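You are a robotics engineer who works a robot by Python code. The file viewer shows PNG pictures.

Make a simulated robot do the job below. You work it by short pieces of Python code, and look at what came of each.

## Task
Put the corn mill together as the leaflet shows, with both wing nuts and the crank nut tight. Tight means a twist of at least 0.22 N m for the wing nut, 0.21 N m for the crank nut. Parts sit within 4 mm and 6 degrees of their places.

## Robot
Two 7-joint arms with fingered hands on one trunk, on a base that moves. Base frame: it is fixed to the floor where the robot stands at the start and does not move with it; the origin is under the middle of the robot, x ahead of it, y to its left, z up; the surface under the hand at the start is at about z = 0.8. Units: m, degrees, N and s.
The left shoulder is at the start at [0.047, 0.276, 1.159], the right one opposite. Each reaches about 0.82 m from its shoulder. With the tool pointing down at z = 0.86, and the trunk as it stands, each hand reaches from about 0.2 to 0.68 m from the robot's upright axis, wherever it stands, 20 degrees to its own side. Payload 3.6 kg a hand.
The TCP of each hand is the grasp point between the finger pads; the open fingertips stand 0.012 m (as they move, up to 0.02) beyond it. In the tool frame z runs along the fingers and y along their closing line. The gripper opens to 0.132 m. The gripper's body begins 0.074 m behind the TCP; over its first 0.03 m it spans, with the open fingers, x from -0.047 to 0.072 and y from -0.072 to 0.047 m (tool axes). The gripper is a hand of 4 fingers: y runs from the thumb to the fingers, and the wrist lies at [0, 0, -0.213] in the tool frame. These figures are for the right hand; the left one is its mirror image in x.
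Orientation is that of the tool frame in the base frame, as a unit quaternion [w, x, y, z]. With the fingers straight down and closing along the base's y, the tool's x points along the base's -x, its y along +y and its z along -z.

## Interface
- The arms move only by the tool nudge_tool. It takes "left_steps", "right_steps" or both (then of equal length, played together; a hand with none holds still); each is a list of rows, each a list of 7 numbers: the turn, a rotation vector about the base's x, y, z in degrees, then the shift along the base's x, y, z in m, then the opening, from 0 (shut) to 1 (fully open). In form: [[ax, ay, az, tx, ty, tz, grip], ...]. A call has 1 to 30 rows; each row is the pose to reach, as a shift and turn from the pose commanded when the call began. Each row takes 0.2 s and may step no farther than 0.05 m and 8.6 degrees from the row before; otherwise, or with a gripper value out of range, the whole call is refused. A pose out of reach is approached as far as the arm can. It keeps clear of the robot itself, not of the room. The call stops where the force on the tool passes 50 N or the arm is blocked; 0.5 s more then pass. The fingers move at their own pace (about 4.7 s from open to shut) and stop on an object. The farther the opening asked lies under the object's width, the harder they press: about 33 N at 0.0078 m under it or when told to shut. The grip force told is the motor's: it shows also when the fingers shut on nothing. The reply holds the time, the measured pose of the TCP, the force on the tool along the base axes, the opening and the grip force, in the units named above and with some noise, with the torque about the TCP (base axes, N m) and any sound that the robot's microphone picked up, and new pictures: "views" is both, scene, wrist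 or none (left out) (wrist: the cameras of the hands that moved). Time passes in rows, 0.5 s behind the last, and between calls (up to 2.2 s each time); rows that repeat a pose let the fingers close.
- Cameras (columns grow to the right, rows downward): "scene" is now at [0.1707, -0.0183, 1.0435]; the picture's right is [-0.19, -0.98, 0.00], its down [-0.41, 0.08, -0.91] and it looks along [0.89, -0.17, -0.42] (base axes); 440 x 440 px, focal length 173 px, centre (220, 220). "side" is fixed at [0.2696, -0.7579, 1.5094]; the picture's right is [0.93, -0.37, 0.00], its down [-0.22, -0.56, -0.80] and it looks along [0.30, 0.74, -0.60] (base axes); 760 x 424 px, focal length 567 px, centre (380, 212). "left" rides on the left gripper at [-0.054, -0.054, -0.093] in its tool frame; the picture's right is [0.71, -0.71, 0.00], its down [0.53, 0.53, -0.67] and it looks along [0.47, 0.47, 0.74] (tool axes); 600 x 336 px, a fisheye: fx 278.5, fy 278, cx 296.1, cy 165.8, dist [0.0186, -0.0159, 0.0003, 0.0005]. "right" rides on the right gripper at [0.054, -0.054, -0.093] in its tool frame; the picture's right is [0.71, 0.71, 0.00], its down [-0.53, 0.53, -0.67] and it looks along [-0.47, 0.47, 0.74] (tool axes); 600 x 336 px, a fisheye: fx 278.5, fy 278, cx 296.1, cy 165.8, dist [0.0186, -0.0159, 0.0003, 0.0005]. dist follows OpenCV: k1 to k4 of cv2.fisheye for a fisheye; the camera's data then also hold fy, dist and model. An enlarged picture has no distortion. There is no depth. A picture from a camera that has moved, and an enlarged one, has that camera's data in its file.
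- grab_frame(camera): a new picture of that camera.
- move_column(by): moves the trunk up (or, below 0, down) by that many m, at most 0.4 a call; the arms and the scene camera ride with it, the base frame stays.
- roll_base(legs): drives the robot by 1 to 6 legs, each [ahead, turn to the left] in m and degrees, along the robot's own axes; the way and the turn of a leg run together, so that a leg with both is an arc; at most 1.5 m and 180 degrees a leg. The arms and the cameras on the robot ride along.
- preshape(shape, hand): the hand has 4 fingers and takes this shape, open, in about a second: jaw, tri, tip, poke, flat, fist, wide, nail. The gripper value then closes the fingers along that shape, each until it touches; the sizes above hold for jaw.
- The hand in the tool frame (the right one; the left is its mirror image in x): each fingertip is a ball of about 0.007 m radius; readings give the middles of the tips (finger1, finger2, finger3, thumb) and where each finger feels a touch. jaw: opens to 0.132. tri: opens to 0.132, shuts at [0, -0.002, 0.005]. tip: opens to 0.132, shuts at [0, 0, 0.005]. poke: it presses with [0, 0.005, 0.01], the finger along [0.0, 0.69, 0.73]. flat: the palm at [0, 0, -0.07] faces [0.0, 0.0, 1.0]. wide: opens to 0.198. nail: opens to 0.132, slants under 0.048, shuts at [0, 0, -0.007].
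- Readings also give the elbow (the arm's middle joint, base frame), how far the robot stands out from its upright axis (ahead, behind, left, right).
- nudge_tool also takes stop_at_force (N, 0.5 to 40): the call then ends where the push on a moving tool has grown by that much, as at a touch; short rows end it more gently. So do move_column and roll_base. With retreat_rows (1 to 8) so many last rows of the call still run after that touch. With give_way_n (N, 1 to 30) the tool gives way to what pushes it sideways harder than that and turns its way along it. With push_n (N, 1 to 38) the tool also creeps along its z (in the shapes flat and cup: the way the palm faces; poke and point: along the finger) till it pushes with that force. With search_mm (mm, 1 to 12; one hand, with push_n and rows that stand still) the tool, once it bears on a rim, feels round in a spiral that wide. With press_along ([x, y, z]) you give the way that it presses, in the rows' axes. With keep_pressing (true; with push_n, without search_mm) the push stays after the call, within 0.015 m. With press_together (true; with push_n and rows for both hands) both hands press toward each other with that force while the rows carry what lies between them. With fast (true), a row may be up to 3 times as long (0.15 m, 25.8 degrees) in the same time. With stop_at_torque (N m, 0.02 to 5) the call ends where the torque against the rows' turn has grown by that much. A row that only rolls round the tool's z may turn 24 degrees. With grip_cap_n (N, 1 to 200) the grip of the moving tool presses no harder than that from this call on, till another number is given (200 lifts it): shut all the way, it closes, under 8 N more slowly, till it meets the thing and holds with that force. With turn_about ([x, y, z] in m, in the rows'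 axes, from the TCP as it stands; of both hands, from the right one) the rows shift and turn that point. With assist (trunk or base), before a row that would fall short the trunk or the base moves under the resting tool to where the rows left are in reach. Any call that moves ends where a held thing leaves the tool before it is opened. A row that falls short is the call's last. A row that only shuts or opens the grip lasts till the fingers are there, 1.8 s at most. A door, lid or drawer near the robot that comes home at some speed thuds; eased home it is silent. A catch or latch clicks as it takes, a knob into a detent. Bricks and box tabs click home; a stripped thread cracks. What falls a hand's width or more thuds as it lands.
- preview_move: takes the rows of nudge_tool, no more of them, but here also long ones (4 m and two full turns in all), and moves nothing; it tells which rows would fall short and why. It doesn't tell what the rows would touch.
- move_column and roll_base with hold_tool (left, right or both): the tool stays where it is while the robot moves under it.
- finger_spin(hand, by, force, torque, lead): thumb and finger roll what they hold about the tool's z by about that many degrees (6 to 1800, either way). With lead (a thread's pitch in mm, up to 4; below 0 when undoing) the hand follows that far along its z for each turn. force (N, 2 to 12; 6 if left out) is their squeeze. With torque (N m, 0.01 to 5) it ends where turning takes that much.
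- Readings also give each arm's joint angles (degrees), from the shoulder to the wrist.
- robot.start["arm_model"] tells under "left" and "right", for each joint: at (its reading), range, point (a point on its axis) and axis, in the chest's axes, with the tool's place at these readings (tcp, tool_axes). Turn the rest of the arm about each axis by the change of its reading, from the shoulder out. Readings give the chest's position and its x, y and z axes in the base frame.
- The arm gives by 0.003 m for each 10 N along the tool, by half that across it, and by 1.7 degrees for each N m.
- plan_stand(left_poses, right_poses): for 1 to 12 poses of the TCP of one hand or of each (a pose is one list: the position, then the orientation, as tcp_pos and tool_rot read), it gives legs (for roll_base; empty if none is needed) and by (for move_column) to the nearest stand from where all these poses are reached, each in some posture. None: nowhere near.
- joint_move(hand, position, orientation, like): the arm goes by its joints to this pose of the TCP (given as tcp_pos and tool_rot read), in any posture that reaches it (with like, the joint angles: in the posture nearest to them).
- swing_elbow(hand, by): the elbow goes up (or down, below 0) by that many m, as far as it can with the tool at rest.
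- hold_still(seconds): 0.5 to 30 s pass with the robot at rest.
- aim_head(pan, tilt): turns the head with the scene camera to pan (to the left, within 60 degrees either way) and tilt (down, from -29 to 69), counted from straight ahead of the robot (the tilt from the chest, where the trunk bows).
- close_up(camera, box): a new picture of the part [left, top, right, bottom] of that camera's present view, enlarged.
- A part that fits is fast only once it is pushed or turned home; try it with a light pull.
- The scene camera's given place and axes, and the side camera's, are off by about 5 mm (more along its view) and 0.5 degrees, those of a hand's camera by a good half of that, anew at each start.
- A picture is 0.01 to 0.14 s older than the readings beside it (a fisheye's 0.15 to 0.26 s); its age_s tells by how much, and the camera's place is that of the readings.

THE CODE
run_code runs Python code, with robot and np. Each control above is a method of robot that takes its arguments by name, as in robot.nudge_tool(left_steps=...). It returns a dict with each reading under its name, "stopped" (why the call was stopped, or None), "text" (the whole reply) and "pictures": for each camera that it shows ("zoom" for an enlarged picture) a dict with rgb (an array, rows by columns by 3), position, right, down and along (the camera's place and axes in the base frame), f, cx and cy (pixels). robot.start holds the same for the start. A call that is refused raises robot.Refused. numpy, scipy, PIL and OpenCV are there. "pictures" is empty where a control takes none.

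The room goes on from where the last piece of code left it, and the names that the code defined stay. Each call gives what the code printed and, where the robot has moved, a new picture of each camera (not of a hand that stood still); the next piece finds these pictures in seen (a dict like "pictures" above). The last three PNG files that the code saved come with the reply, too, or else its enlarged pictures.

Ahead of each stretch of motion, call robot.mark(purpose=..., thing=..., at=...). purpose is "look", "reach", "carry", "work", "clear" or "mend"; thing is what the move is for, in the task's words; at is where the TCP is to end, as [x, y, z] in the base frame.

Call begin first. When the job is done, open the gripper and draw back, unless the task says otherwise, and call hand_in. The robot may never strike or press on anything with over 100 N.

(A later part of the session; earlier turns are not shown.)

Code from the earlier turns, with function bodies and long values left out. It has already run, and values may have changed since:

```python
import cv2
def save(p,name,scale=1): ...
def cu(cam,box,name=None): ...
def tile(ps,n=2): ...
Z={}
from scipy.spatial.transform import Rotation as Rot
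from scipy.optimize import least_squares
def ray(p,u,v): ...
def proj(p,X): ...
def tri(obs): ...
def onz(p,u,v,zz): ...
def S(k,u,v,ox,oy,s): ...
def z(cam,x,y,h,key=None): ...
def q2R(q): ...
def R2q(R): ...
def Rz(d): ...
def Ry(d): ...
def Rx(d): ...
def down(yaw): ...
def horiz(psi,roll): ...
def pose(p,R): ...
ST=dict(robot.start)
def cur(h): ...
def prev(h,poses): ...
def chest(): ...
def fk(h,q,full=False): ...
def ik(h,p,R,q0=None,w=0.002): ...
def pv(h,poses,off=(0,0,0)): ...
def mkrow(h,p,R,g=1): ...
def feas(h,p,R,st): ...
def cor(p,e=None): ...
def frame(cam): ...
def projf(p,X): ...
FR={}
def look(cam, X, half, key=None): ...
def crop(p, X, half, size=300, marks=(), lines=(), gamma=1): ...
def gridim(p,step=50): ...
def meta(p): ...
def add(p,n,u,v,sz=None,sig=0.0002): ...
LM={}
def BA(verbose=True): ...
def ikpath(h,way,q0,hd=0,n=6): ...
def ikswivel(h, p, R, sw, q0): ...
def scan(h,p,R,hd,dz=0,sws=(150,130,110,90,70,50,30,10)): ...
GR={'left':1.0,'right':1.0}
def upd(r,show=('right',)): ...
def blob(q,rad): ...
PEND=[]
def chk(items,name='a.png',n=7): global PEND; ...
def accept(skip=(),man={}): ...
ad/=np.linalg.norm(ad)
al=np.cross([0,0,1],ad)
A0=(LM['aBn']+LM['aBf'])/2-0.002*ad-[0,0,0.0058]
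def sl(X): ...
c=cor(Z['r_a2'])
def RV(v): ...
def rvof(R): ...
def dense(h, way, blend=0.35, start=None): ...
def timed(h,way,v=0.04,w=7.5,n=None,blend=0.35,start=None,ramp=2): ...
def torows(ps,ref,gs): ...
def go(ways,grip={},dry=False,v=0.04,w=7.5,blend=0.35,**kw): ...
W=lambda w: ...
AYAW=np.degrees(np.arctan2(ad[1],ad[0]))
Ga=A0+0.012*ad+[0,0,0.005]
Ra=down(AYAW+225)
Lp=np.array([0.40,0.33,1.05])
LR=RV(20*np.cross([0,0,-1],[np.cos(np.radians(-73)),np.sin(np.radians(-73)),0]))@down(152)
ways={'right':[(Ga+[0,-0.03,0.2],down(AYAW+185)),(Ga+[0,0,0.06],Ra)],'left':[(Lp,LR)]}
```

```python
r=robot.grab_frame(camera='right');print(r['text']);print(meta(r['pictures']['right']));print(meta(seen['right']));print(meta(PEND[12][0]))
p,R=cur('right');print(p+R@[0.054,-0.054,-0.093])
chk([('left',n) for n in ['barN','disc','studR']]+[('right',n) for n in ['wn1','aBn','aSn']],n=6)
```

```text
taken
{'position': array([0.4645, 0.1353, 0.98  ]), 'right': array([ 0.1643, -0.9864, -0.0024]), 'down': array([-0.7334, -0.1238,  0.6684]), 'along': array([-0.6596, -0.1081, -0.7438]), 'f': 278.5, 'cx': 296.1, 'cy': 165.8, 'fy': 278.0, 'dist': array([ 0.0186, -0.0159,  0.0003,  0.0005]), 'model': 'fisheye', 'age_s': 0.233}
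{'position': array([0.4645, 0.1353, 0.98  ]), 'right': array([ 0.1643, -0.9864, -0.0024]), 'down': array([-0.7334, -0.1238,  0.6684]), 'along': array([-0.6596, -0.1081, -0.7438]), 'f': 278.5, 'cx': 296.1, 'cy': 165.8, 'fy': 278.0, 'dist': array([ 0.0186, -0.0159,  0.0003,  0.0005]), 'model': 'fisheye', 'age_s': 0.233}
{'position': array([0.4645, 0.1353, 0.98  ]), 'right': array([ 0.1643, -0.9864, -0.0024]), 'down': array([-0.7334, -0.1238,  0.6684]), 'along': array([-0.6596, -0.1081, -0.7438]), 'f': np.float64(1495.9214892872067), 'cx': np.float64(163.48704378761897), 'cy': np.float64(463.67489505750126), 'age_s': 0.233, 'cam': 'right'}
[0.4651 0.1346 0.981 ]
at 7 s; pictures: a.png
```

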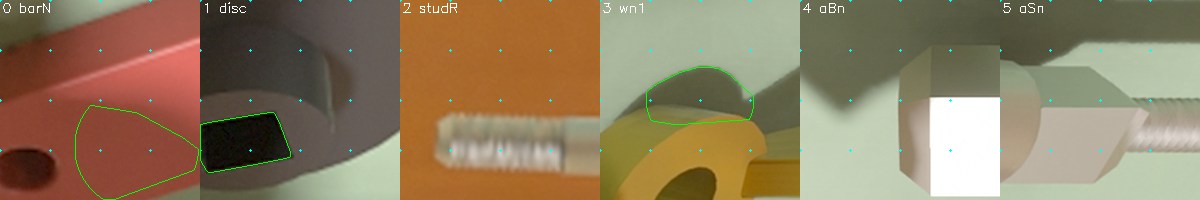

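```python
upd(robot.hold_still(seconds=0.5),('right','left'))
chk([('left',n) for n in ['wn1','barN','barF','disc','crankH','studL','studR','aBn','aBf','sock']]+[('right',n) for n in ['wn1','wn2','aBn','aBf','aSn','aSf']],n=6)
```

```text
t 7.2 stopped: None | left_mean force: [-0.3, 0.25, -0.06] / right_mean force: [-0.19, -0.47, -0.35]
  right [0.3898 0.1222 0.8882] z [-0.002  0.001 -1.   ] x [ 0.813 -0.583 -0.002] F [0.7, -0.4, 0.2] T [-0.01, 0.01, 0.01] w 0.0494 g 0.1 q [90.1, 22.1, -82.4, 90.7, -90.4, 80.3, 49.9]
  left [0.3994 0.3276 1.0514] z [ 0.097 -0.328 -0.94 ] x [ 0.871 -0.428  0.239] F [0.5, -0.2, 0.4] T [0.01, 0.02, 0.0] w 0.1318 g 0.0 q [90.5, 65.2, -71.5, 95.5, -64.4, 79.5, 93.3]
at 7 s; pictures: scene, side, a.png
```

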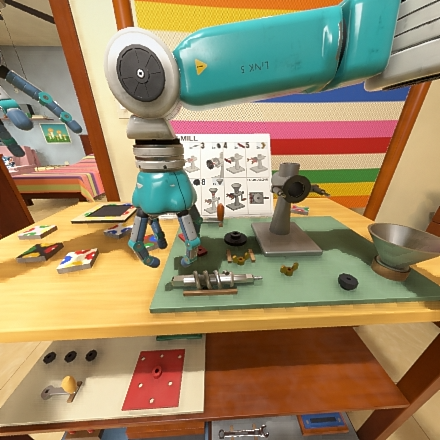

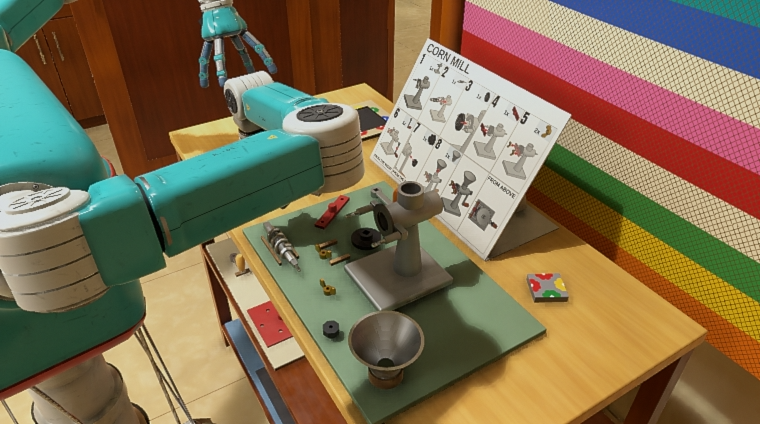

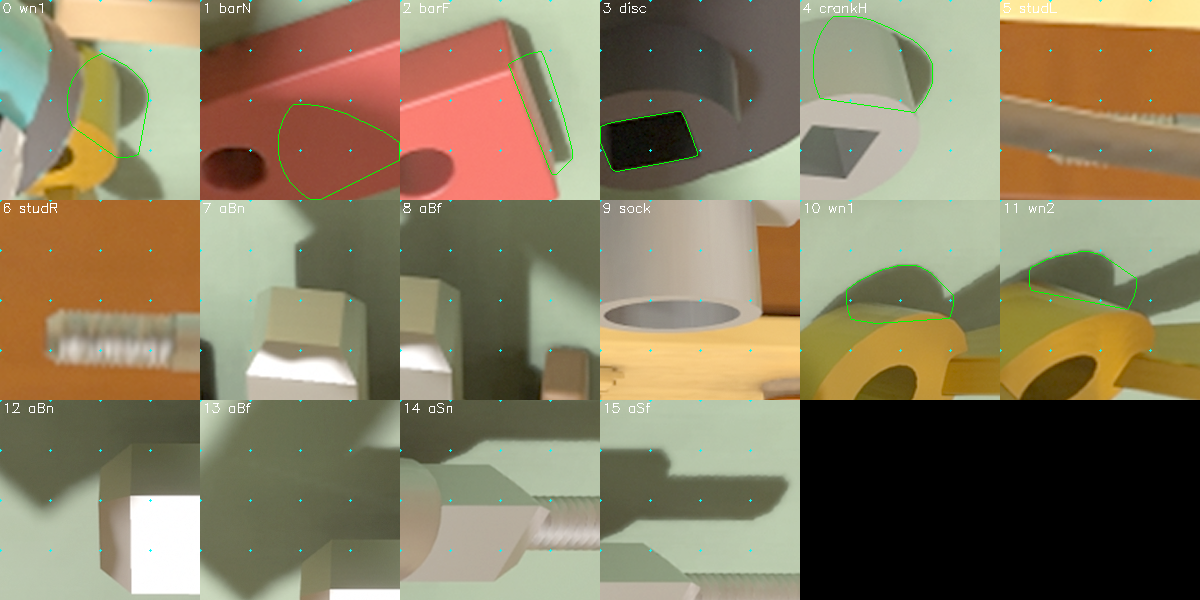

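```python
accept(skip=(0,5,8,10,13,15),man={1:(233,169),2:(423,168),4:(831,152),6:(47,338),7:(247,377),9:(672,314),11:(1061,376),12:(131,594),14:(493,581)})
add(PEND[7][0],'aBf',357,386);add(PEND[12][0],'aBf',131,496);add(PEND[14][0],'aSf',531,506)
BA()
```

```text
rms 0.8949446877916072 outl [('side', 'sock', array([-2.8,  0. ])), ('right', 'sock', array([-3.4,  0.6])), ('right', 'disc', array([-2.8,  0.7])), ('right', 'crankH', array([-3.1, -0.2])), ('right', 'crankH', array([2.7, 1.4])), ('right', 'wn2', array([-0.4,  2.7]))]
scene [0.09 0.56 0.41] [-0.8 -2.1 -2.6]
side [-0.24  0.49  0.19] [-11.3  -4.8  -1.2]
left [ 0.01 -0.12  0.21] [ 0.9 -0.2  0.6]
right [ 0.1  -0.02  0.11] [ 0.8 -2.7  0.7]
aBf [0.39   0.1263 0.8337] [0.4 0.3 1.7]
aBn [0.3785 0.1244 0.8338] [0.4 0.3 1.7]
aSf [ 0.41   -0.0059  0.8323] [0.4 0.3 1.7]
aSn [ 0.4008 -0.0075  0.8324] [0.4 0.3 1.7]
aT [ 0.4081 -0.0249  0.828 ] [0.4 0.4 1.8]
barF [0.5516 0.1607 0.8194] [0.6 0.5 1.7]
barN [0.4904 0.1034 0.8195] [0.5 0.4 1.7]
cn [ 0.4176 -0.1699  0.8315] [0.5 0.4 1.7]
crankH [0.6264 0.1573 0.8258] [0.7 0.6 1.8]
crankH_++ [0.6307 0.1629 0.8258] [0.8 0.7 1.8]
crankH_+- [0.6321 0.1531 0.8257] [0.8 0.7 1.8]
crankH_-+ [0.6209 0.1615 0.8257] [0.7 0.7 1.8]
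crankH_-- [0.6224 0.1518 0.8256] [0.7 0.7 1.8]
disc [0.553  0.026  0.8321] [0.5 0.5 1.7]
disc_-x [0.5445 0.0276 0.8319] [0.6 0.5 1.7]
disc_-y [0.5516 0.0173 0.832 ] [0.6 0.5 1.7]
disc_x [0.5617 0.0244 0.832 ] [0.6 0.5 1.8]
disc_y [0.5546 0.0347 0.832 ] [0.6 0.5 1.8]
sock [ 0.5866 -0.0871  0.9974] [0.5 0.6 1.7]
studL [ 0.486  -0.0609  0.9518] [0.4 0.4 1.7]
studR [ 0.4988 -0.1435  0.9518] [0.5 0.5 1.7]
wn1 [0.4634 0.0121 0.822 ] [0.4 0.4 1.7]
wn2 [ 0.4422 -0.0791  0.822 ] [0.4 0.4 1.7]
at 7 s; pictures: none, as the robot has not moved
```

```python
def camM(p):
    M=np.stack([p['right'],p['down'],p['along']],1);U,_,Vt=np.linalg.svd(M);return U@Vt
MT={h:q2R(robot.start[h+'_tool_rot']).T@camM(robot.start['pictures'][h]) for h in('left','right')}
a_=np.radians(41.92)
for h,sx in(('right',1),('left',-1)):
    al_=np.array([-sx*np.sin(a_)/2**.5,np.sin(a_)/2**.5,np.cos(a_)]);rt=np.array([1,sx,0])/2**.5
    M=np.stack([rt,np.cross(al_,rt),al_],1);print(rvof(M.T@MT[h]));MT[h]=M
OFF={'right':np.array([0.054,-0.054,-0.093]),'left':np.array([-0.054,-0.054,-0.093])}
def tcpof(p):
    h=p['cam'];R=camM(p)@MT[h].T;return p['position']-R@OFF[h],R
def getf(cam):
    if FR.get(cam,(None,))[0]!=ST['t']: FR[cam]=(ST['t'],frame(cam))
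    return FR[cam][1]
def tcp(h): return tcpof(getf(h))
for p in (Z['r_a1'],Z['r_a2'],getf('right')): print(tcpof(p)[0])
print(tcp('left')[0],cur('left')[0])
def circ(c,n,r,k=48):
    n=np.asarray(n,float);n=n/np.linalg.norm(n);u=np.cross(n,[0.3,0.5,0.81]);u/=np.linalg.norm(u);v=np.cross(n,u)
    t=np.linspace(0,2*np.pi,k+1)[:,None];return np.asarray(c)+r*(np.cos(t)*u+np.sin(t)*v)
def draw(q,curves=(),balls=(),col=(0,255,0),im=None):
    im=np.ascontiguousarray(q['rgb']).copy() if im is None else im;c=cor(q)
    for cv_ in list(curves)+[circ(b,b-c['position'],0.007) for b in balls]:
        uv=projf(c,np.atleast_2d(cv_))-0.5
        if len(uv)==1: cv2.drawMarker(im,tuple(int(round(x)) for x in uv[0]),(255,0,255),cv2.MARKER_CROSS,9,1)
        else: cv2.polylines(im,[(uv*16).astype(np.int32)],False,col,1,cv2.LINE_AA,4)
    return im
def tips(h):
    p,R=tcp(h);return [p+R@np.array(t) for t in ST[h+'_fingertips']]
V={}
def views(cams,X,half,curves=(),balls=(),size=500,name='a.png',gamma=0.75,n=None):
    ims=[]
    for c in cams:
        q=crop(look(c,X,half*1.15),X,half,size,gamma=gamma);V[c]=q;ims.append(draw(q,curves,balls))
    if name: save(tile(ims,n or (len(ims) if len(ims)<4 else 2)),name)
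    return ims
views(['scene','left','right'],tcp('right')[0],0.045,balls=tips('right'));
```

```text
[ 0.006  -0.0174  0.0371]
[ 0.0253 -0.064  -0.0252]
[ 0.3776 -0.1781  1.1142]
[ 0.419  -0.0657  1.1141]
[0.3893 0.1229 0.887 ]
[0.3988 0.3266 1.0508] [0.3994 0.3276 1.0514]
at 7 s; pictures: a.png
```

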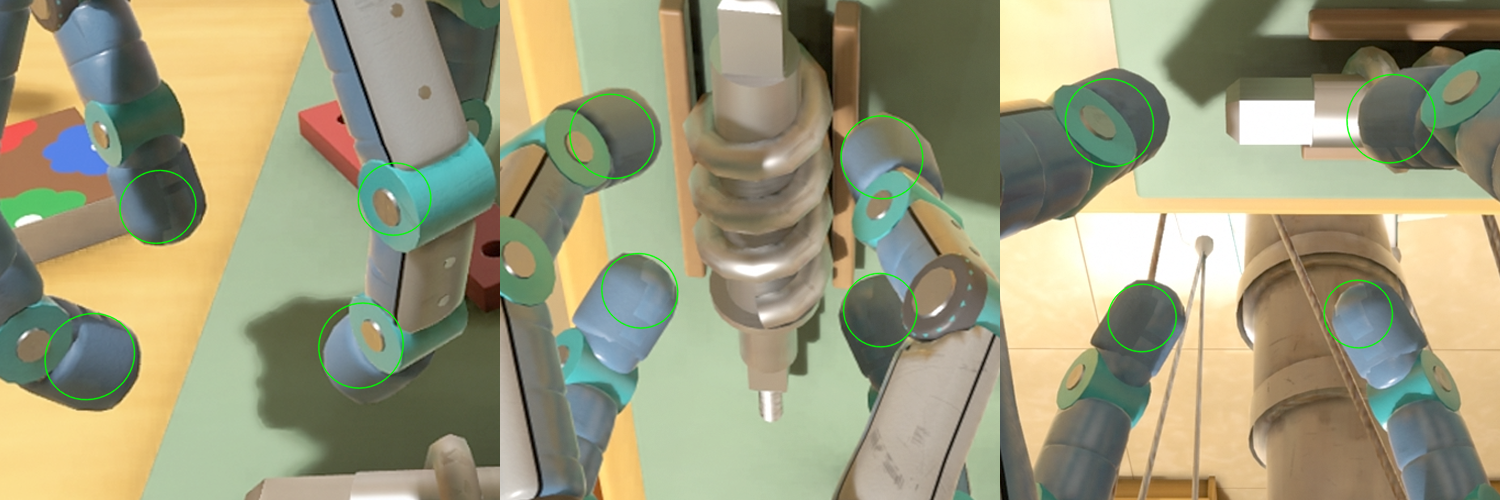

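```python
def rd(h): return np.array(ST[h+'_tcp_pos']),q2R(ST[h+'_tool_rot'])
cur=tcp
def grip(h,w,n=1,**kw):
    g=W(w);r=robot.nudge_tool(**{h+'_steps':[[0,0,0,0,0,0,g]]*n},**kw);GR[h]=g;upd(r,(h,));print('  tips',ST[h+'_fingertips']);return r
ad=(LM['aSn']+LM['aSf'])/2-(LM['aBn']+LM['aBf'])/2;ad[2]=0;ad/=np.linalg.norm(ad);al=np.cross([0,0,1],ad)
A0=(LM['aBn']+LM['aBf'])/2-0.002*ad-[0,0,0.0058]
AYAW=np.degrees(np.arctan2(ad[1],ad[0]))
Ga=A0+0.0122*ad+[0,0,0.0058];Ra=down(AYAW+225);print(Ga,AYAW)
robot.mark(purpose='reach',thing='auger',at=Ga.tolist())
go({'right':[(Ga+[0,0,0.025],Ra),(Ga,Ra)]},v=0.018)
grip('right',0,2)
views(['scene','left','right'],A0+0.03*ad,0.045,balls=tips('right'));
```

```text
[0.3858 0.1153 0.8338] -80.88799993047796
t 9.5 stopped: None | right joints allow a turn about the tool's z of: [120.0, -220.0]
  right [0.3868 0.1136 0.8344] z [-0.002  0.001 -1.   ] x [ 0.814 -0.581 -0.002] F [0.5, -0.3, -0.1] T [0.0, 0.01, 0.02] w 0.0494 g 0.0 q [85.4, 20.7, -86.2, 90.1, -95.4, 76.1, 50.5]
t 11.8 stopped: None | left_mean force: [0.13, 0.04, 0.0] / right_mean force: [0.52, 0.67, 0.26] / right_touch: [[0.0119, 0.002, 0.0046], [0.002, 0.0182, 0.0055], [-0.0132, -0.0011, 0.0053], [-0.0022, -0.0075, 0.0039]] / right joints allow a turn about the tool's z of: [120.0, -220.0]
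  right [0.3865 0.1139 0.8344] z [-0.003 -0.001 -1.   ] x [ 0.813 -0.582 -0.002] F [-0.2, 1.0, -0.1] T [-0.03, -0.01, -0.03] w 0.0176 g 28.1 q [85.4, 20.6, -86.2, 90.1, -95.3, 76.2, 50.6]
  tips [[0.0135, -0.0001, 0.0038], [0.0, 0.0195, 0.0039], [-0.0154, 0.0001, 0.005], [0.0002, -0.0088, 0.003]]
at 12 s; pictures: scene, right, side, a.png
```

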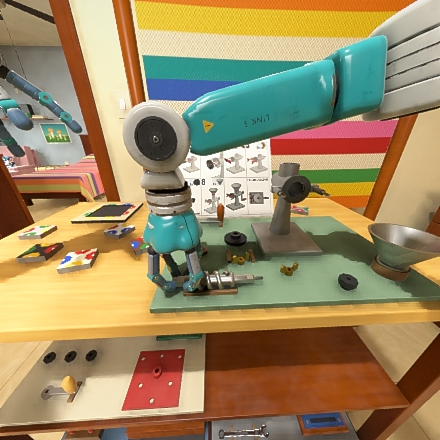

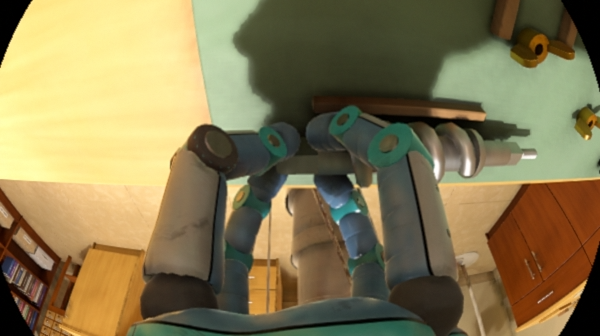

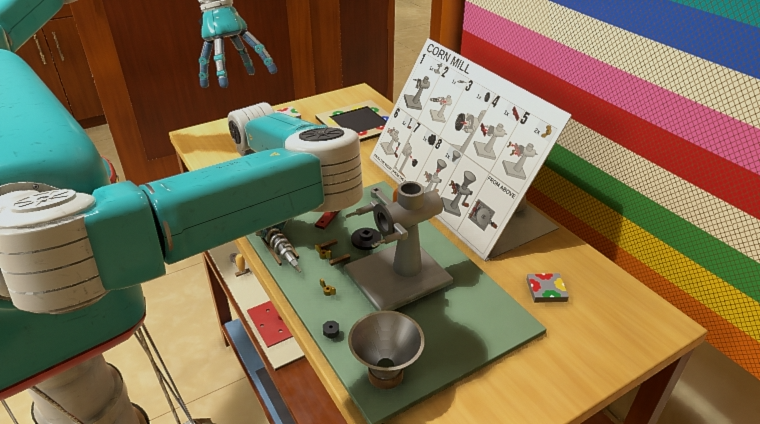

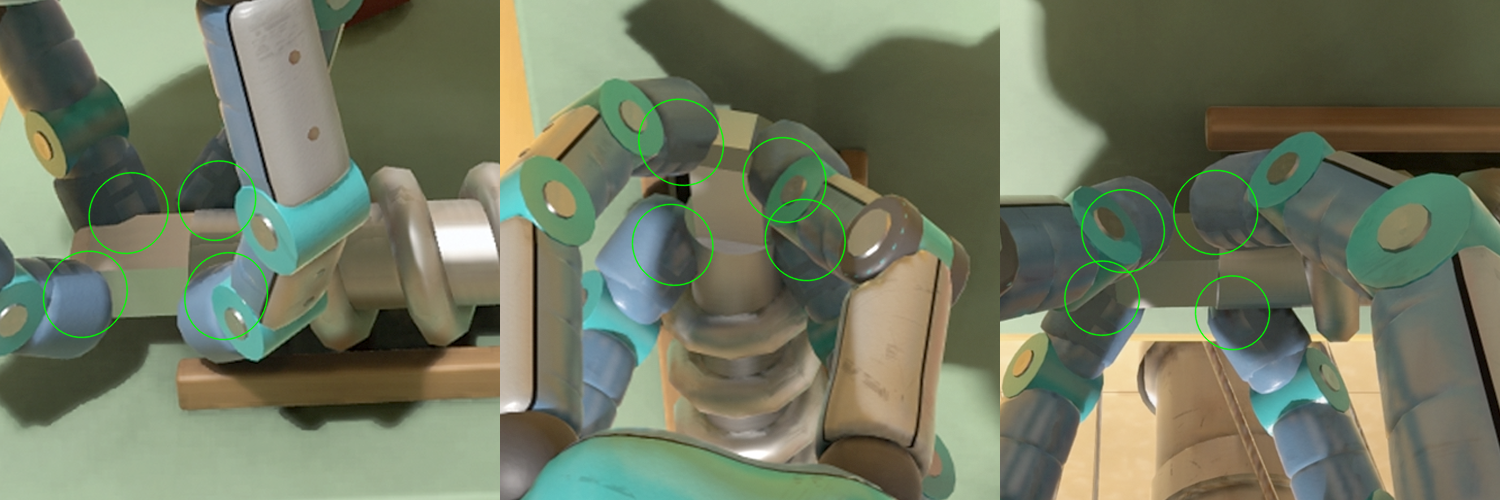

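```python
def go(ways,grip={},dry=False,v=0.04,w=7.5,blend=0.35,rest=1,**kw):
    n=max(len(timed(h,ways[h],v,w,None,blend)) for h in ways)
    ps={h:timed(h,ways[h],v,w,n,blend) for h in ways};g={h:grip.get(h,GR[h]) for h in ways}
    ref={h:cur(h) for h in ways}
    if dry:
        idx=np.unique(np.linspace(0,n-1,min(n,30)).round().astype(int))
        t=robot.preview_move(**{h+'_steps':torows([ps[h][i] for i in idx],ref[h],[g[h]]*len(idx)) for h in ways})['text']
        t=' / '.join(l for l in t.split('\n') if 'fingertips at the last' not in l);print(n,'rows:',t[:500]);return t.startswith('every')
    for h in ps: ps[h]+=[ps[h][-1]]*rest
    n+=rest
    nc=int(np.ceil(n/30));per=int(np.ceil(n/nc))
    for k in range(0,n,per):
        r=robot.nudge_tool(**{h+'_steps':torows(ps[h][k:k+per],ref[h],[g[h]]*per) for h in ways},**kw)
        GR.update(g);upd(r,tuple(ways))
        ref={h:ps[h][k:k+per][-1] for h in ways}
        if r['stopped']: break
    for h in ways: print('  miss',((tcp(h)[0]-ps[h][-1][0])*1000).round(1),rvof(tcp(h)[1]@ps[h][-1][1].T).round(2))
    return r
def sq(c,u,v,a): return np.array([c+a*(i*u+j*v) for i,j in[(1,1),(1,-1),(-1,-1),(-1,1),(1,1)]])
ex,ey,ez=np.eye(3)
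AUG=[sq(0.002*ex,ey,ez,0.0058),sq(0.020*ex,ey,ez,0.0058),circ(0.020*ex,ex,0.0085),circ(0.0985*ex,ex,0.013),circ(0.1035*ex,ex,0.013),sq(0.126*ex,ey,ez,0.0047),sq(0.1357*ex,ey,ez,0.0047),circ(0.1542*ex,ex,0.002),circ(0.153*ex,ex,0.003)]
def place(M,p,R): return [p+c@R.T for c in M]
p,R=tcp('right');RA=np.stack([ad,al,ez],1)
HELD=(R.T@(A0-p),R.T@RA)
def held(h='right'):
    p,R=tcp(h);return p+R@HELD[0],R@HELD[1]
PSI=np.degrees(np.arctan2(*(LM['studL']-LM['studR'])[[1,0]]))-90;print(PSI)
PSI=9.0;ma=Rz(PSI)@ex;ml=Rz(PSI)@ey;F0=(LM['studL']+LM['studR'])/2+0.0445*ma
robot.mark(purpose='carry',thing='auger',at=(F0-0.03*ma).tolist())
go({'right':[(p+[0,0,0.035],R)]},v=0.015,rest=2)
hp,hR=held()
i1=views(['scene','left','right'],hp+hR@[0.135,0,0],0.035,place(AUG,hp,hR),name=None,size=450);V1=dict(V)
i2=views(['scene','left','right'],hp+hR@[0.02,0,0],0.035,place(AUG,hp,hR),name=None,size=450)
save(tile(i1+i2,3),'a.png')
```

```text
8.833438962044255
t 13.7 stopped: None | left_mean force: [0.12, 0.36, 0.02] / right_mean force: [0.05, -0.21, -3.06] / right_touch: [[0.0107, 0.0025, 0.0059], [0.002, 0.0174, 0.006], [-0.013, -0.0014, 0.0048], [-0.0021, -0.0063, 0.0031]] / right joints allow a turn about the tool's z of: [120.0, -220.0]
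  right [0.3845 0.1136 0.8707] z [-0.004 -0.004 -1.   ] x [ 0.81  -0.586 -0.001] F [-0.5, 0.1, -3.6] T [0.17, 0.05, -0.01] w 0.0178 g 32.9 q [88.4, 22.5, -83.6, 92.6, -92.2, 79.1, 51.5]
  miss [-2.  -0.2  1.3] [-0.17  0.07 -0.27]
at 14 s; pictures: scene, right, side, a.png
```

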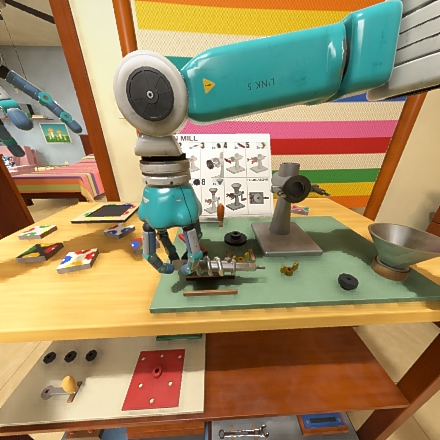

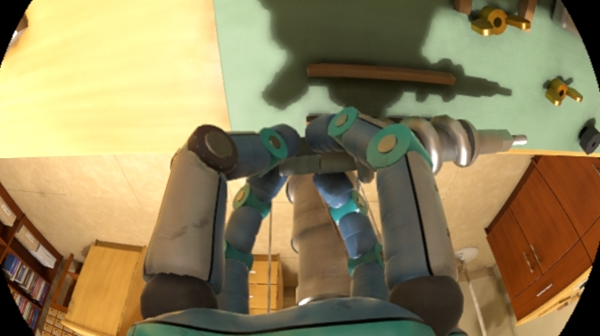

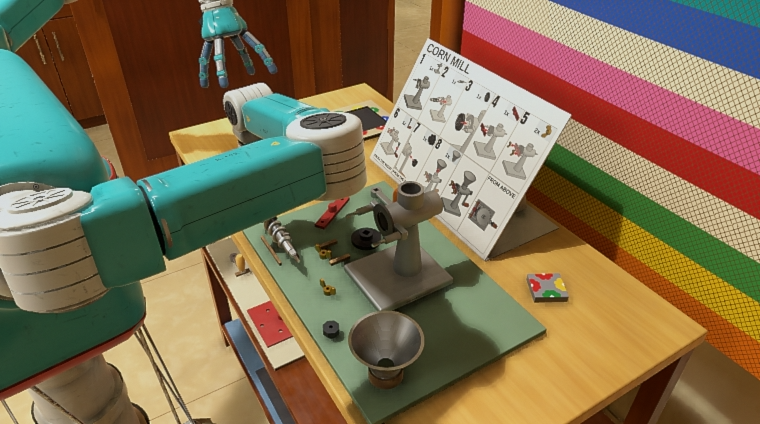

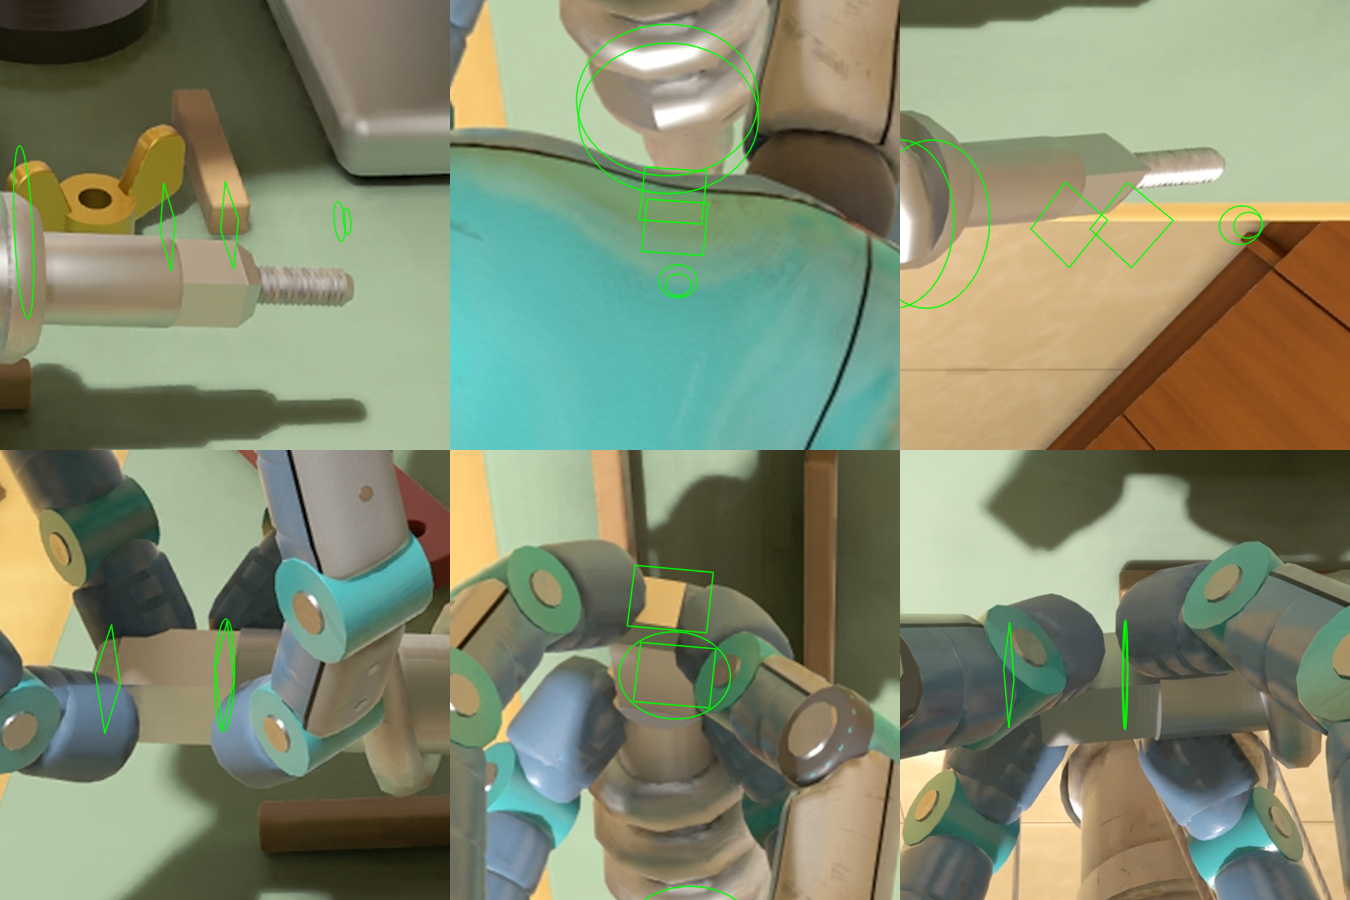

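```python
def fitpose(picks,p0,R0_,sp=0.005,sr=5,sig=0.0003):
    def f(x):
        R=RV(x[3:])@R0_;r=[]
        for q,m,u,v in picks:
            c=cor(q);X=p0+x[:3]+R@np.array(m);n=q['rgb'].shape[0]
            r+=list((proj(c,X)-[u%n,v%n])*((X-c['position'])@c['along'])/c['f']/sig)
        return np.r_[r,R0_.T@x[:3]/sp,R0_.T@x[3:]/sr]
    s=least_squares(f,np.zeros(6),x_scale=[.001]*3+[1]*3)
    print('fit dp',(R0_.T@s.x[:3]*1000).round(1),'dr',(R0_.T@s.x[3:]).round(1),'res',(s.fun[:-6]*sig*1000).round(1))
    return p0+s.x[:3],RV(s.x[3:])@R0_
def sethold(hp,hR,h='right'):
    global HELD
    p,R=tcp(h);HELD=(R.T@(hp-p),R.T@hR)
def tool_for(hp,hR):
    R=hR@HELD[1].T;return np.array(hp)-R@HELD[0],R
s_=0.0047;b_=0.0058
hp,hR=fitpose([(V1['scene'],(.1542,0,0),351,286),(V1['scene'],(.1357,-s_,s_),248,285),(V1['scene'],(.1357,s_,s_),240,240),(V1['scene'],(.1357,-s_,-s_),243,327),
(V1['right'],(.1542,0,0),1213,163),(V1['right'],(.1357,s_,s_),1137,171),(V1['right'],(.1357,s_,-s_),1105,134),
(V['scene'],(.02,b_,b_),240,630),(V['right'],(.02,b_,b_),1157,680),(V['right'],(.02,-b_,b_),1158,738)],*held())
sethold(hp,hR)
RM=Rz(PSI)
p1,R1=tool_for(F0-(0.1542+0.016)*ma,RM);p,R=tcp('right');print(p1)
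Rm=RV(rvof(R1@R.T)*0.9)@R
ways={'right':[(np.array([p1[0],p1[1]+0.01,0.895]),Rm),(p1,R1)]}
if go(ways,dry=True): go(ways,v=0.03,w=6.5)
def millmodel(F,R):
    M=[circ(0*ex,ex,0.0275),circ(0*ex,ex,0.0155)]
    for s in(1,-1): M+=[circ([-0.0445,s*0.0418,0],ex,0.002),circ([-0.0433,s*0.0418,0],ex,0.003),circ([-0.0245,s*0.0418,0],ex,0.006)]
    M+=[circ([0.051,0,0.0456],ez,0.0152)]
    return place(M,F,R)
hp,hR=held()
i1=views(['scene','left','right'],F0-0.018*ma,0.05,place(AUG,hp,hR)+millmodel(F0,RM),name=None,size=600);V1=dict(V)
save(tile(i1,3),'a.png')
i2=views(['scene','left','right'],hp+hR@[0.02,0,0],0.03,place(AUG,hp,hR),name='b.png',size=400)
```

```text
fit dp [ 3.8 -2.7  1.4] dr [7.4 5.8 1.3] res [ 0.3 -0.4  0.9 -0.5  0.  -0.5 -0.3 -0.5 -1.4  0.1  0.8 -0.  -0.8 -0.3  1.7  0.3 -0.3  0.7 -1.  -0.5]
[ 0.377  -0.1168  0.9573]
15 rows: every row is in reach
t 17.9 stopped: None | right_touch: [[0.0113, 0.0024, 0.0063], [0.0028, 0.0173, 0.005], [-0.0126, -0.0015, 0.0056], [-0.0024, -0.0067, 0.0023]] / right joints allow a turn about the tool's z of: [200.0, -140.0]
  right [ 0.3774 -0.1171  0.9573] z [ 0.118 -0.109 -0.987] x [ 0.603  0.798 -0.016] F [-0.3, -0.1, -2.9] T [-0.04, 0.2, 0.05] w 0.0177 g 32.9 q [95.9, 63.7, -85.4, 137.2, -87.3, 84.1, -32.5]
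  miss [ 0.3 -0.3  0. ] [0.29 0.05 0.06]
at 18 s; pictures: scene, right, side, a.png, b.png
```

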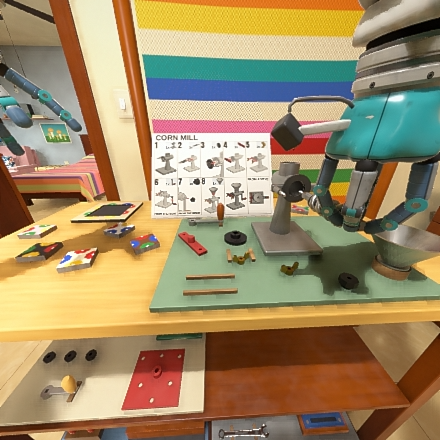

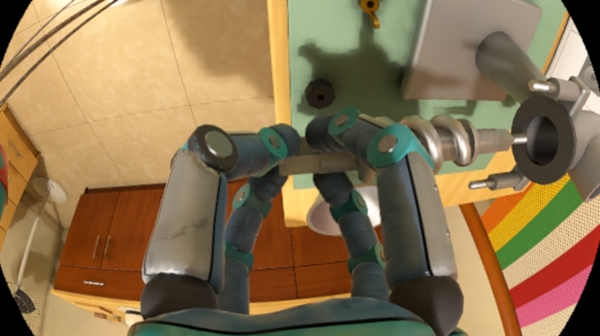

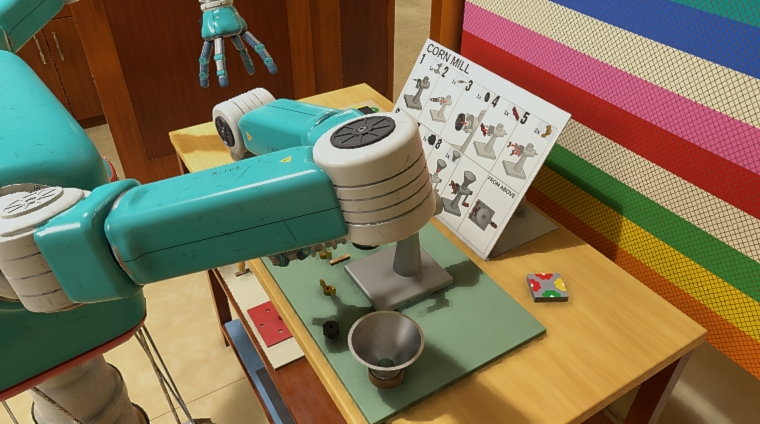

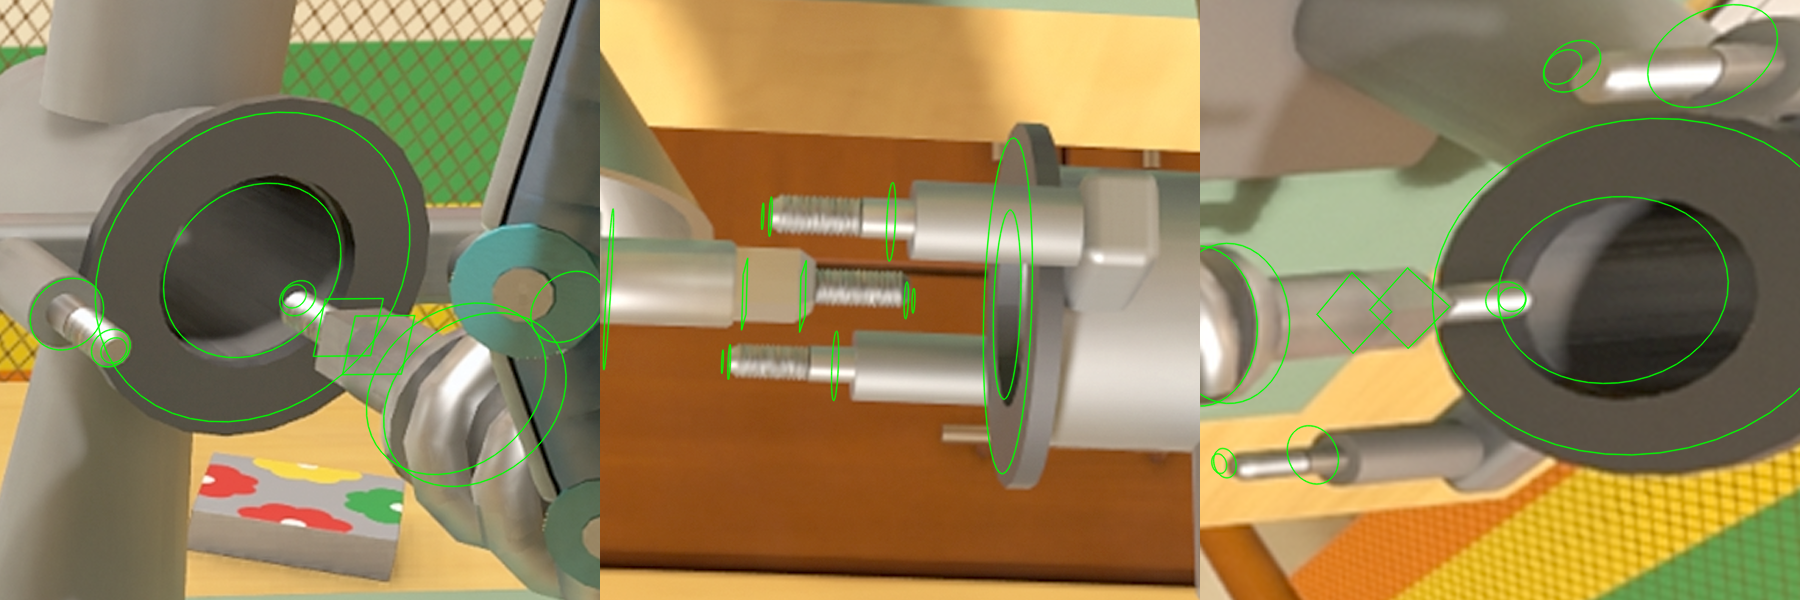

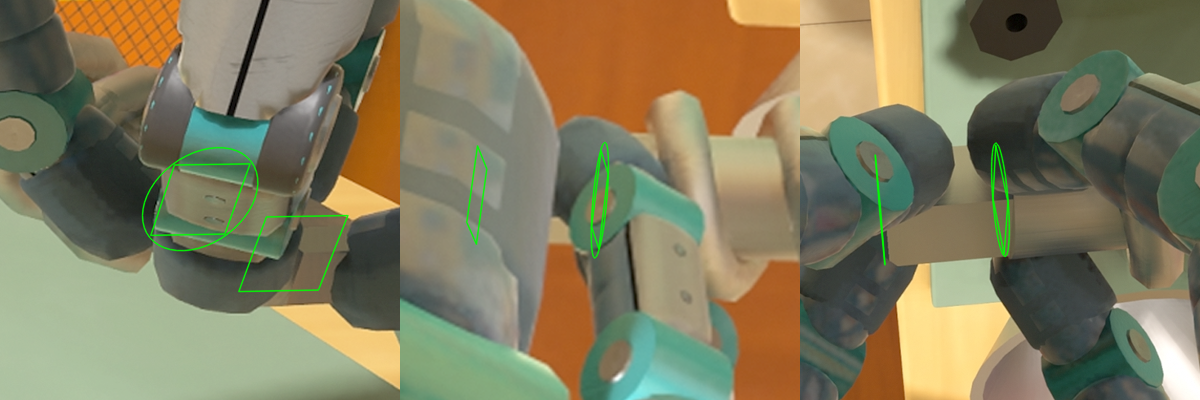

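```python
add(V1['scene'],'studL',116,348);add(V1['left'],'studL',771,215);add(V1['left'],'studR',728,361)
add(V1['right'],'studL',1588,81,sig=0.001);add(V1['right'],'studR',1234,465,sig=0.0005)
add(V1['scene'],'bore',258,267.5,sig=0.0003);add(V1['left'],'bore',1017,305.5,sig=0.0003);add(Z['d_m1'],'bore',624/2,521/2,9999,sig=0.0003);add(Z['r_m1'],'bore',449/1.5,483/1.5,9999,sig=0.0005)
BA(False);print([LM[n] for n in('studL','studR','bore','sock','wn1')])
m=(LM['studL']+LM['studR'])/2
print(np.degrees(np.arctan2(*(LM['studL']-LM['studR'])[[1,0]]))-90,np.degrees(np.arctan2(*(LM['sock']-m)[[1,0]])),Rz(-9.1)@(LM['bore']-m),np.linalg.norm(LM['studL']-m))
hp,hR=fitpose([(V1['scene'],(.1542,0,0),294,301),(V1['scene'],(.1357,s_,s_),326,309),(V1['scene'],(.1357,-s_,s_),385,309),(V1['scene'],(.1357,s_,-s_),315,366),
(V1['left'],(.1542,0,0),908,288),(V1['left'],(.1357,s_,-s_),803,249),(V1['left'],(.1357,-s_,s_),797,322),
(V1['right'],(.1542,0,0),1519,300),(V['right'],(.02,b_,b_),1009,200),(V['right'],(.02,-b_,b_),1008,256)],*held())
print(hp,Rot.from_matrix(hR).as_euler('ZYX',degrees=True),Rz(-9.1)@(hp-m),Rz(-9.1)@(hp+hR@[.1542,0,0]-m))
```

```text
rms 0.9298131642461266 outl [('side', 'sock', array([-3. ,  0.2])), ('right', 'sock', array([-3.4,  0.8])), ('right', 'disc', array([-3.2,  0.8])), ('right', 'crankH', array([-3.5, -0.4])), ('right', 'crankH', array([2.8, 1.6])), ('right', 'wn2', array([-0.2,  2.7]))]
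scene [0.12 0.39 0.41] [-0.4 -3.1 -2.8]
side [-0.17  0.37  0.08] [-8.9 -5.2 -2.1]
left [ 0.03 -0.05  0.19] [ 0.4  0.9 -0.6]
right [ 0.    0.09 -0.  ] [-0.1 -2.1  0. ]
[array([ 0.4866, -0.0605,  0.953 ]), array([ 0.4996, -0.1432,  0.953 ]), array([ 0.5371, -0.0952,  0.9532]), array([ 0.5873, -0.0865,  0.9987]), array([0.4639, 0.0126, 0.8231])]
8.938794185281466 9.239987213810336 [ 0.0445 -0.0004  0.0002] 0.04181425705351911
fit dp [-0.2 -2.8 -1.2] dr [-1.5 -0.5  1.4] res [-0.1  0.4  0.  -0.1 -0.2 -0.5  0.1 -0.1  0.6  0.7  0.2  0.4  0.2  0.3 -0.9 -1.1 -0.2  0.2 -0.3 -0.3]
[ 0.3688 -0.1249  0.9506] [10.4548 -0.4553 -1.1994] [-0.1264 -0.0031 -0.0024] [ 0.0278  0.0005 -0.0011]
at 18 s; pictures: none, as the robot has not moved
```

```python
PSI=9.1;RM=Rz(PSI);ma,ml=RM[:,0],RM[:,1];F0=m+0.0445*ma-0.0002*ml
def millmodel(F,R):
    M=[circ(0*ex,ex,0.030),circ(0*ex,ex,0.0166)]
    for s in(1,-1): M+=[circ([-0.0445,s*0.0418,0],ex,0.002),circ([-0.0433,s*0.0418,0],ex,0.003),circ([-0.0223,s*0.0418,0],ex,0.006)]
    M+=[circ([0.051,0,0.0456],ez,0.0160)]
    return place(M,F,R)
h0,R0h=held();sethold(h0+0.8*(hp-h0),RV(0.8*rvof(hR@R0h.T))@R0h)
go({'right':[tool_for(F0-0.150*ma,RM),tool_for(F0-0.110*ma,RM)]},v=0.014,rest=0)
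go({'right':[tool_for(F0-0.052*ma,RM)]},v=0.005,stop_at_force=4)
hp,hR=held()
views(['scene','left','right'],F0-0.025*ma,0.055,place(AUG[:3],hp,hR)+millmodel(F0,RM),size=600);
```

```text
t 19.8 stopped: None | right_touch: [[0.0113, 0.002, 0.0062], [0.0033, 0.0166, 0.0059], [-0.0135, -0.0005, 0.0038], [-0.0021, -0.0075, 0.0036]] / right joints allow a turn about the tool's z of: [210.0, -120.0]
  right [ 0.4367 -0.1058  0.9574] z [ 0.111 -0.095 -0.989] x [ 0.616  0.788 -0.007] F [0.2, 0.2, -3.3] T [-0.04, 0.16, 0.02] w 0.0177 g 33.1 q [94.0, 63.6, -85.0, 125.1, -87.4, 83.9, -43.7]
  miss [-0.6 -0.4 -2. ] [ 0.11 -0.18  0.11]
t 23.3 stopped: None | right_touch: [[0.0121, 0.0034, 0.0065], [0.0024, 0.0166, 0.0071], [-0.0133, -0.0007, 0.0039], [-0.0026, -0.0074, 0.0048]] / right joints allow a turn about the tool's z of: [220.0, -110.0]
  right [ 0.4952 -0.098   0.9594] z [ 0.102 -0.097 -0.99 ] x [ 0.619  0.785 -0.013] F [0.0, -0.6, -4.8] T [-0.05, 0.29, 0.01] w 0.0173 g 33.0 q [93.8, 61.0, -85.9, 111.6, -86.6, 83.9, -54.5]
  miss [ 0.7 -1.8 -0.1] [-0.    0.29 -0.13]
at 23 s; pictures: scene, right, side, a.png
```

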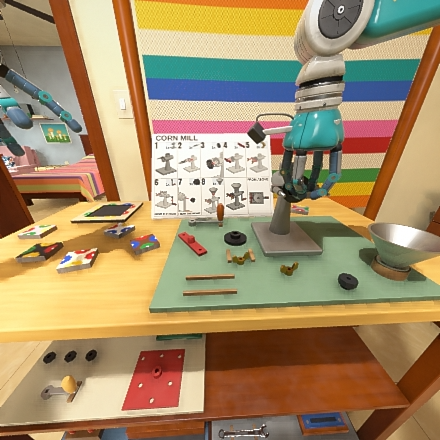

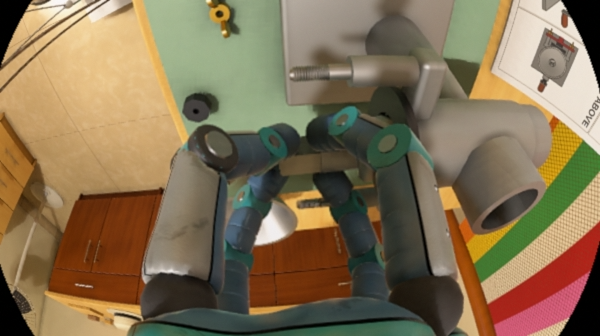

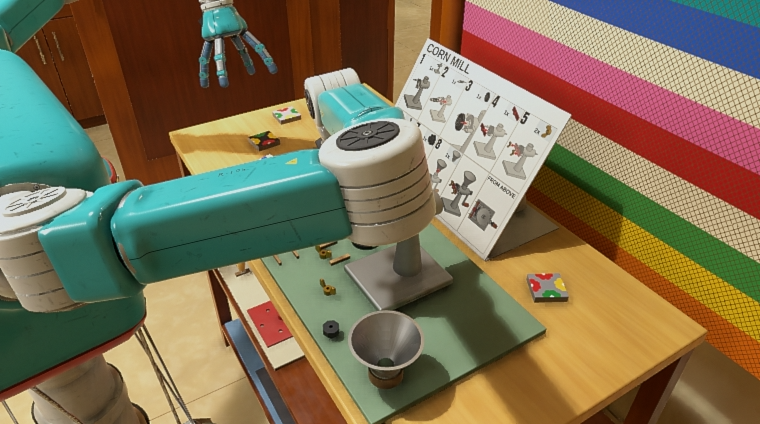

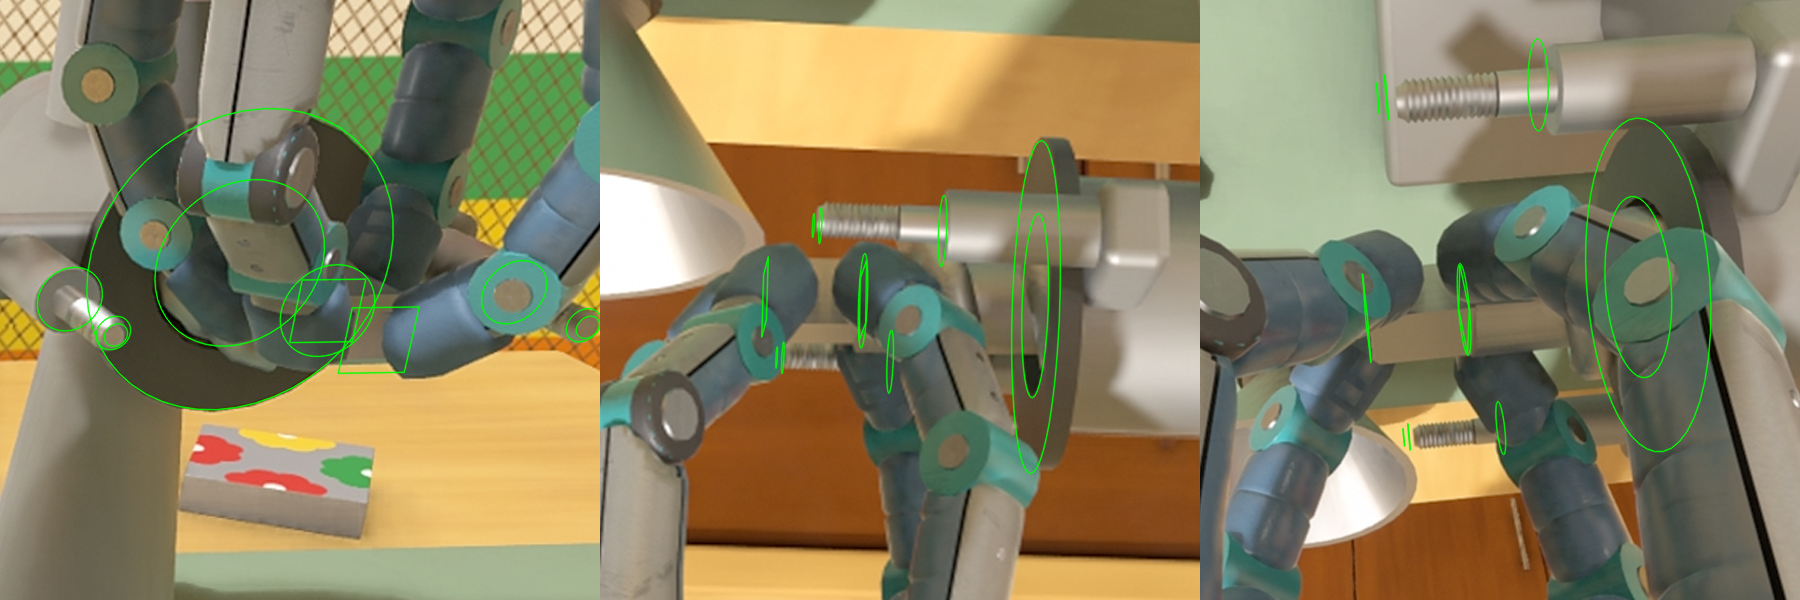

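```python
def rel(h,d,rv=(0,0,0),n=None,step=0.004,g=None,rest=0,**kw):
    d=np.array(d,float);rv=np.array(rv,float)
    n=n or max(1,int(np.ceil(max(np.linalg.norm(d)/step,np.linalg.norm(rv)/7))))
    if g is not None: GR[h]=W(g)
    rows=[[float(x) for x in np.r_[rv*k/n,d*k/n,GR[h]]] for k in range(1,n+1)];rows+=[rows[-1]]*rest
    return upd(robot.nudge_tool(**{h+'_steps':rows},**kw),(h,))
r=rel('right',0.007*ma+0.0007*ml-0.0008*ez,stop_at_force=4,rest=2)
print(RM.T@(held()[0]-F0))
```

```text
t 24.3 stopped: stopped in row 3 (right hand): the force on the tool changed by as much as was asked; the commanded pose now lies on the row's line, as far along as the tool got | right_touch: [[0.0121, 0.0031, 0.0072], [0.0035, 0.0174, 0.0069], [-0.0128, -0.0012, 0.0045], [-0.0014, -0.0068, 0.0042]] / right joints allow a turn about the tool's z of: [230.0, -110.0] / stopped in row 3 (right hand): the force on the tool changed by as much as was asked; the commanded pose now lies on the row's line, as far along as the tool got
  right [ 0.4982 -0.0955  0.9595] z [ 0.105 -0.098 -0.99 ] x [ 0.62   0.784 -0.012] F [1.5, 0.5, -3.2] T [-0.04, 0.1, -0.03] w 0.0177 g 33.0 q [93.6, 60.9, -85.9, 111.1, -86.9, 83.8, -54.8]
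[-0.0483  0.0002  0.    ]
at 24 s; pictures: scene, side
```

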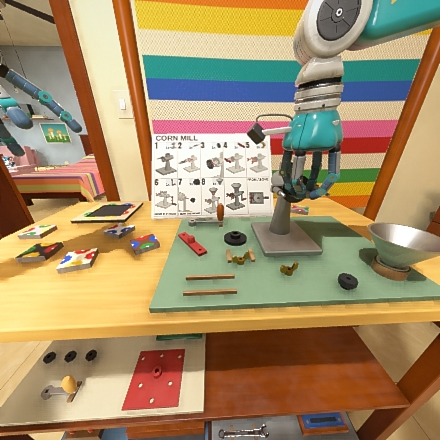

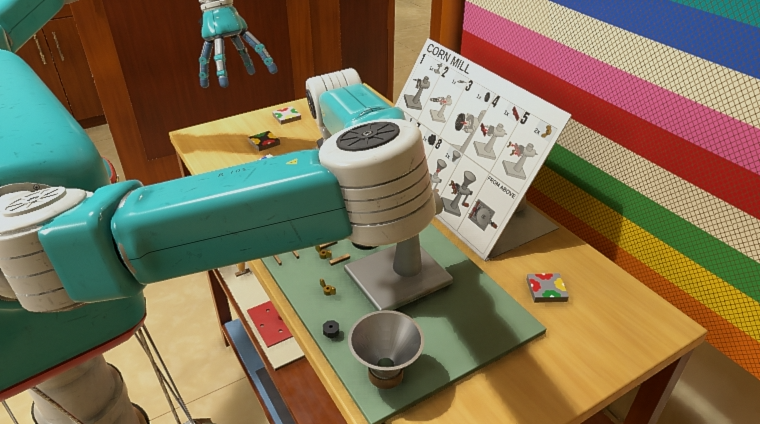

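```python
hp,hR=held()
views(['scene','left','right'],F0-0.015*ma,0.05,place(AUG[:3],hp,hR)+millmodel(F0,RM),size=600);
views(['left'],F0+0.08*ma,0.05,place(AUG[3:],hp,hR)+millmodel(F0,RM),size=600,name='b.png');
```

```text
at 24 s; pictures: a.png, b.png
```

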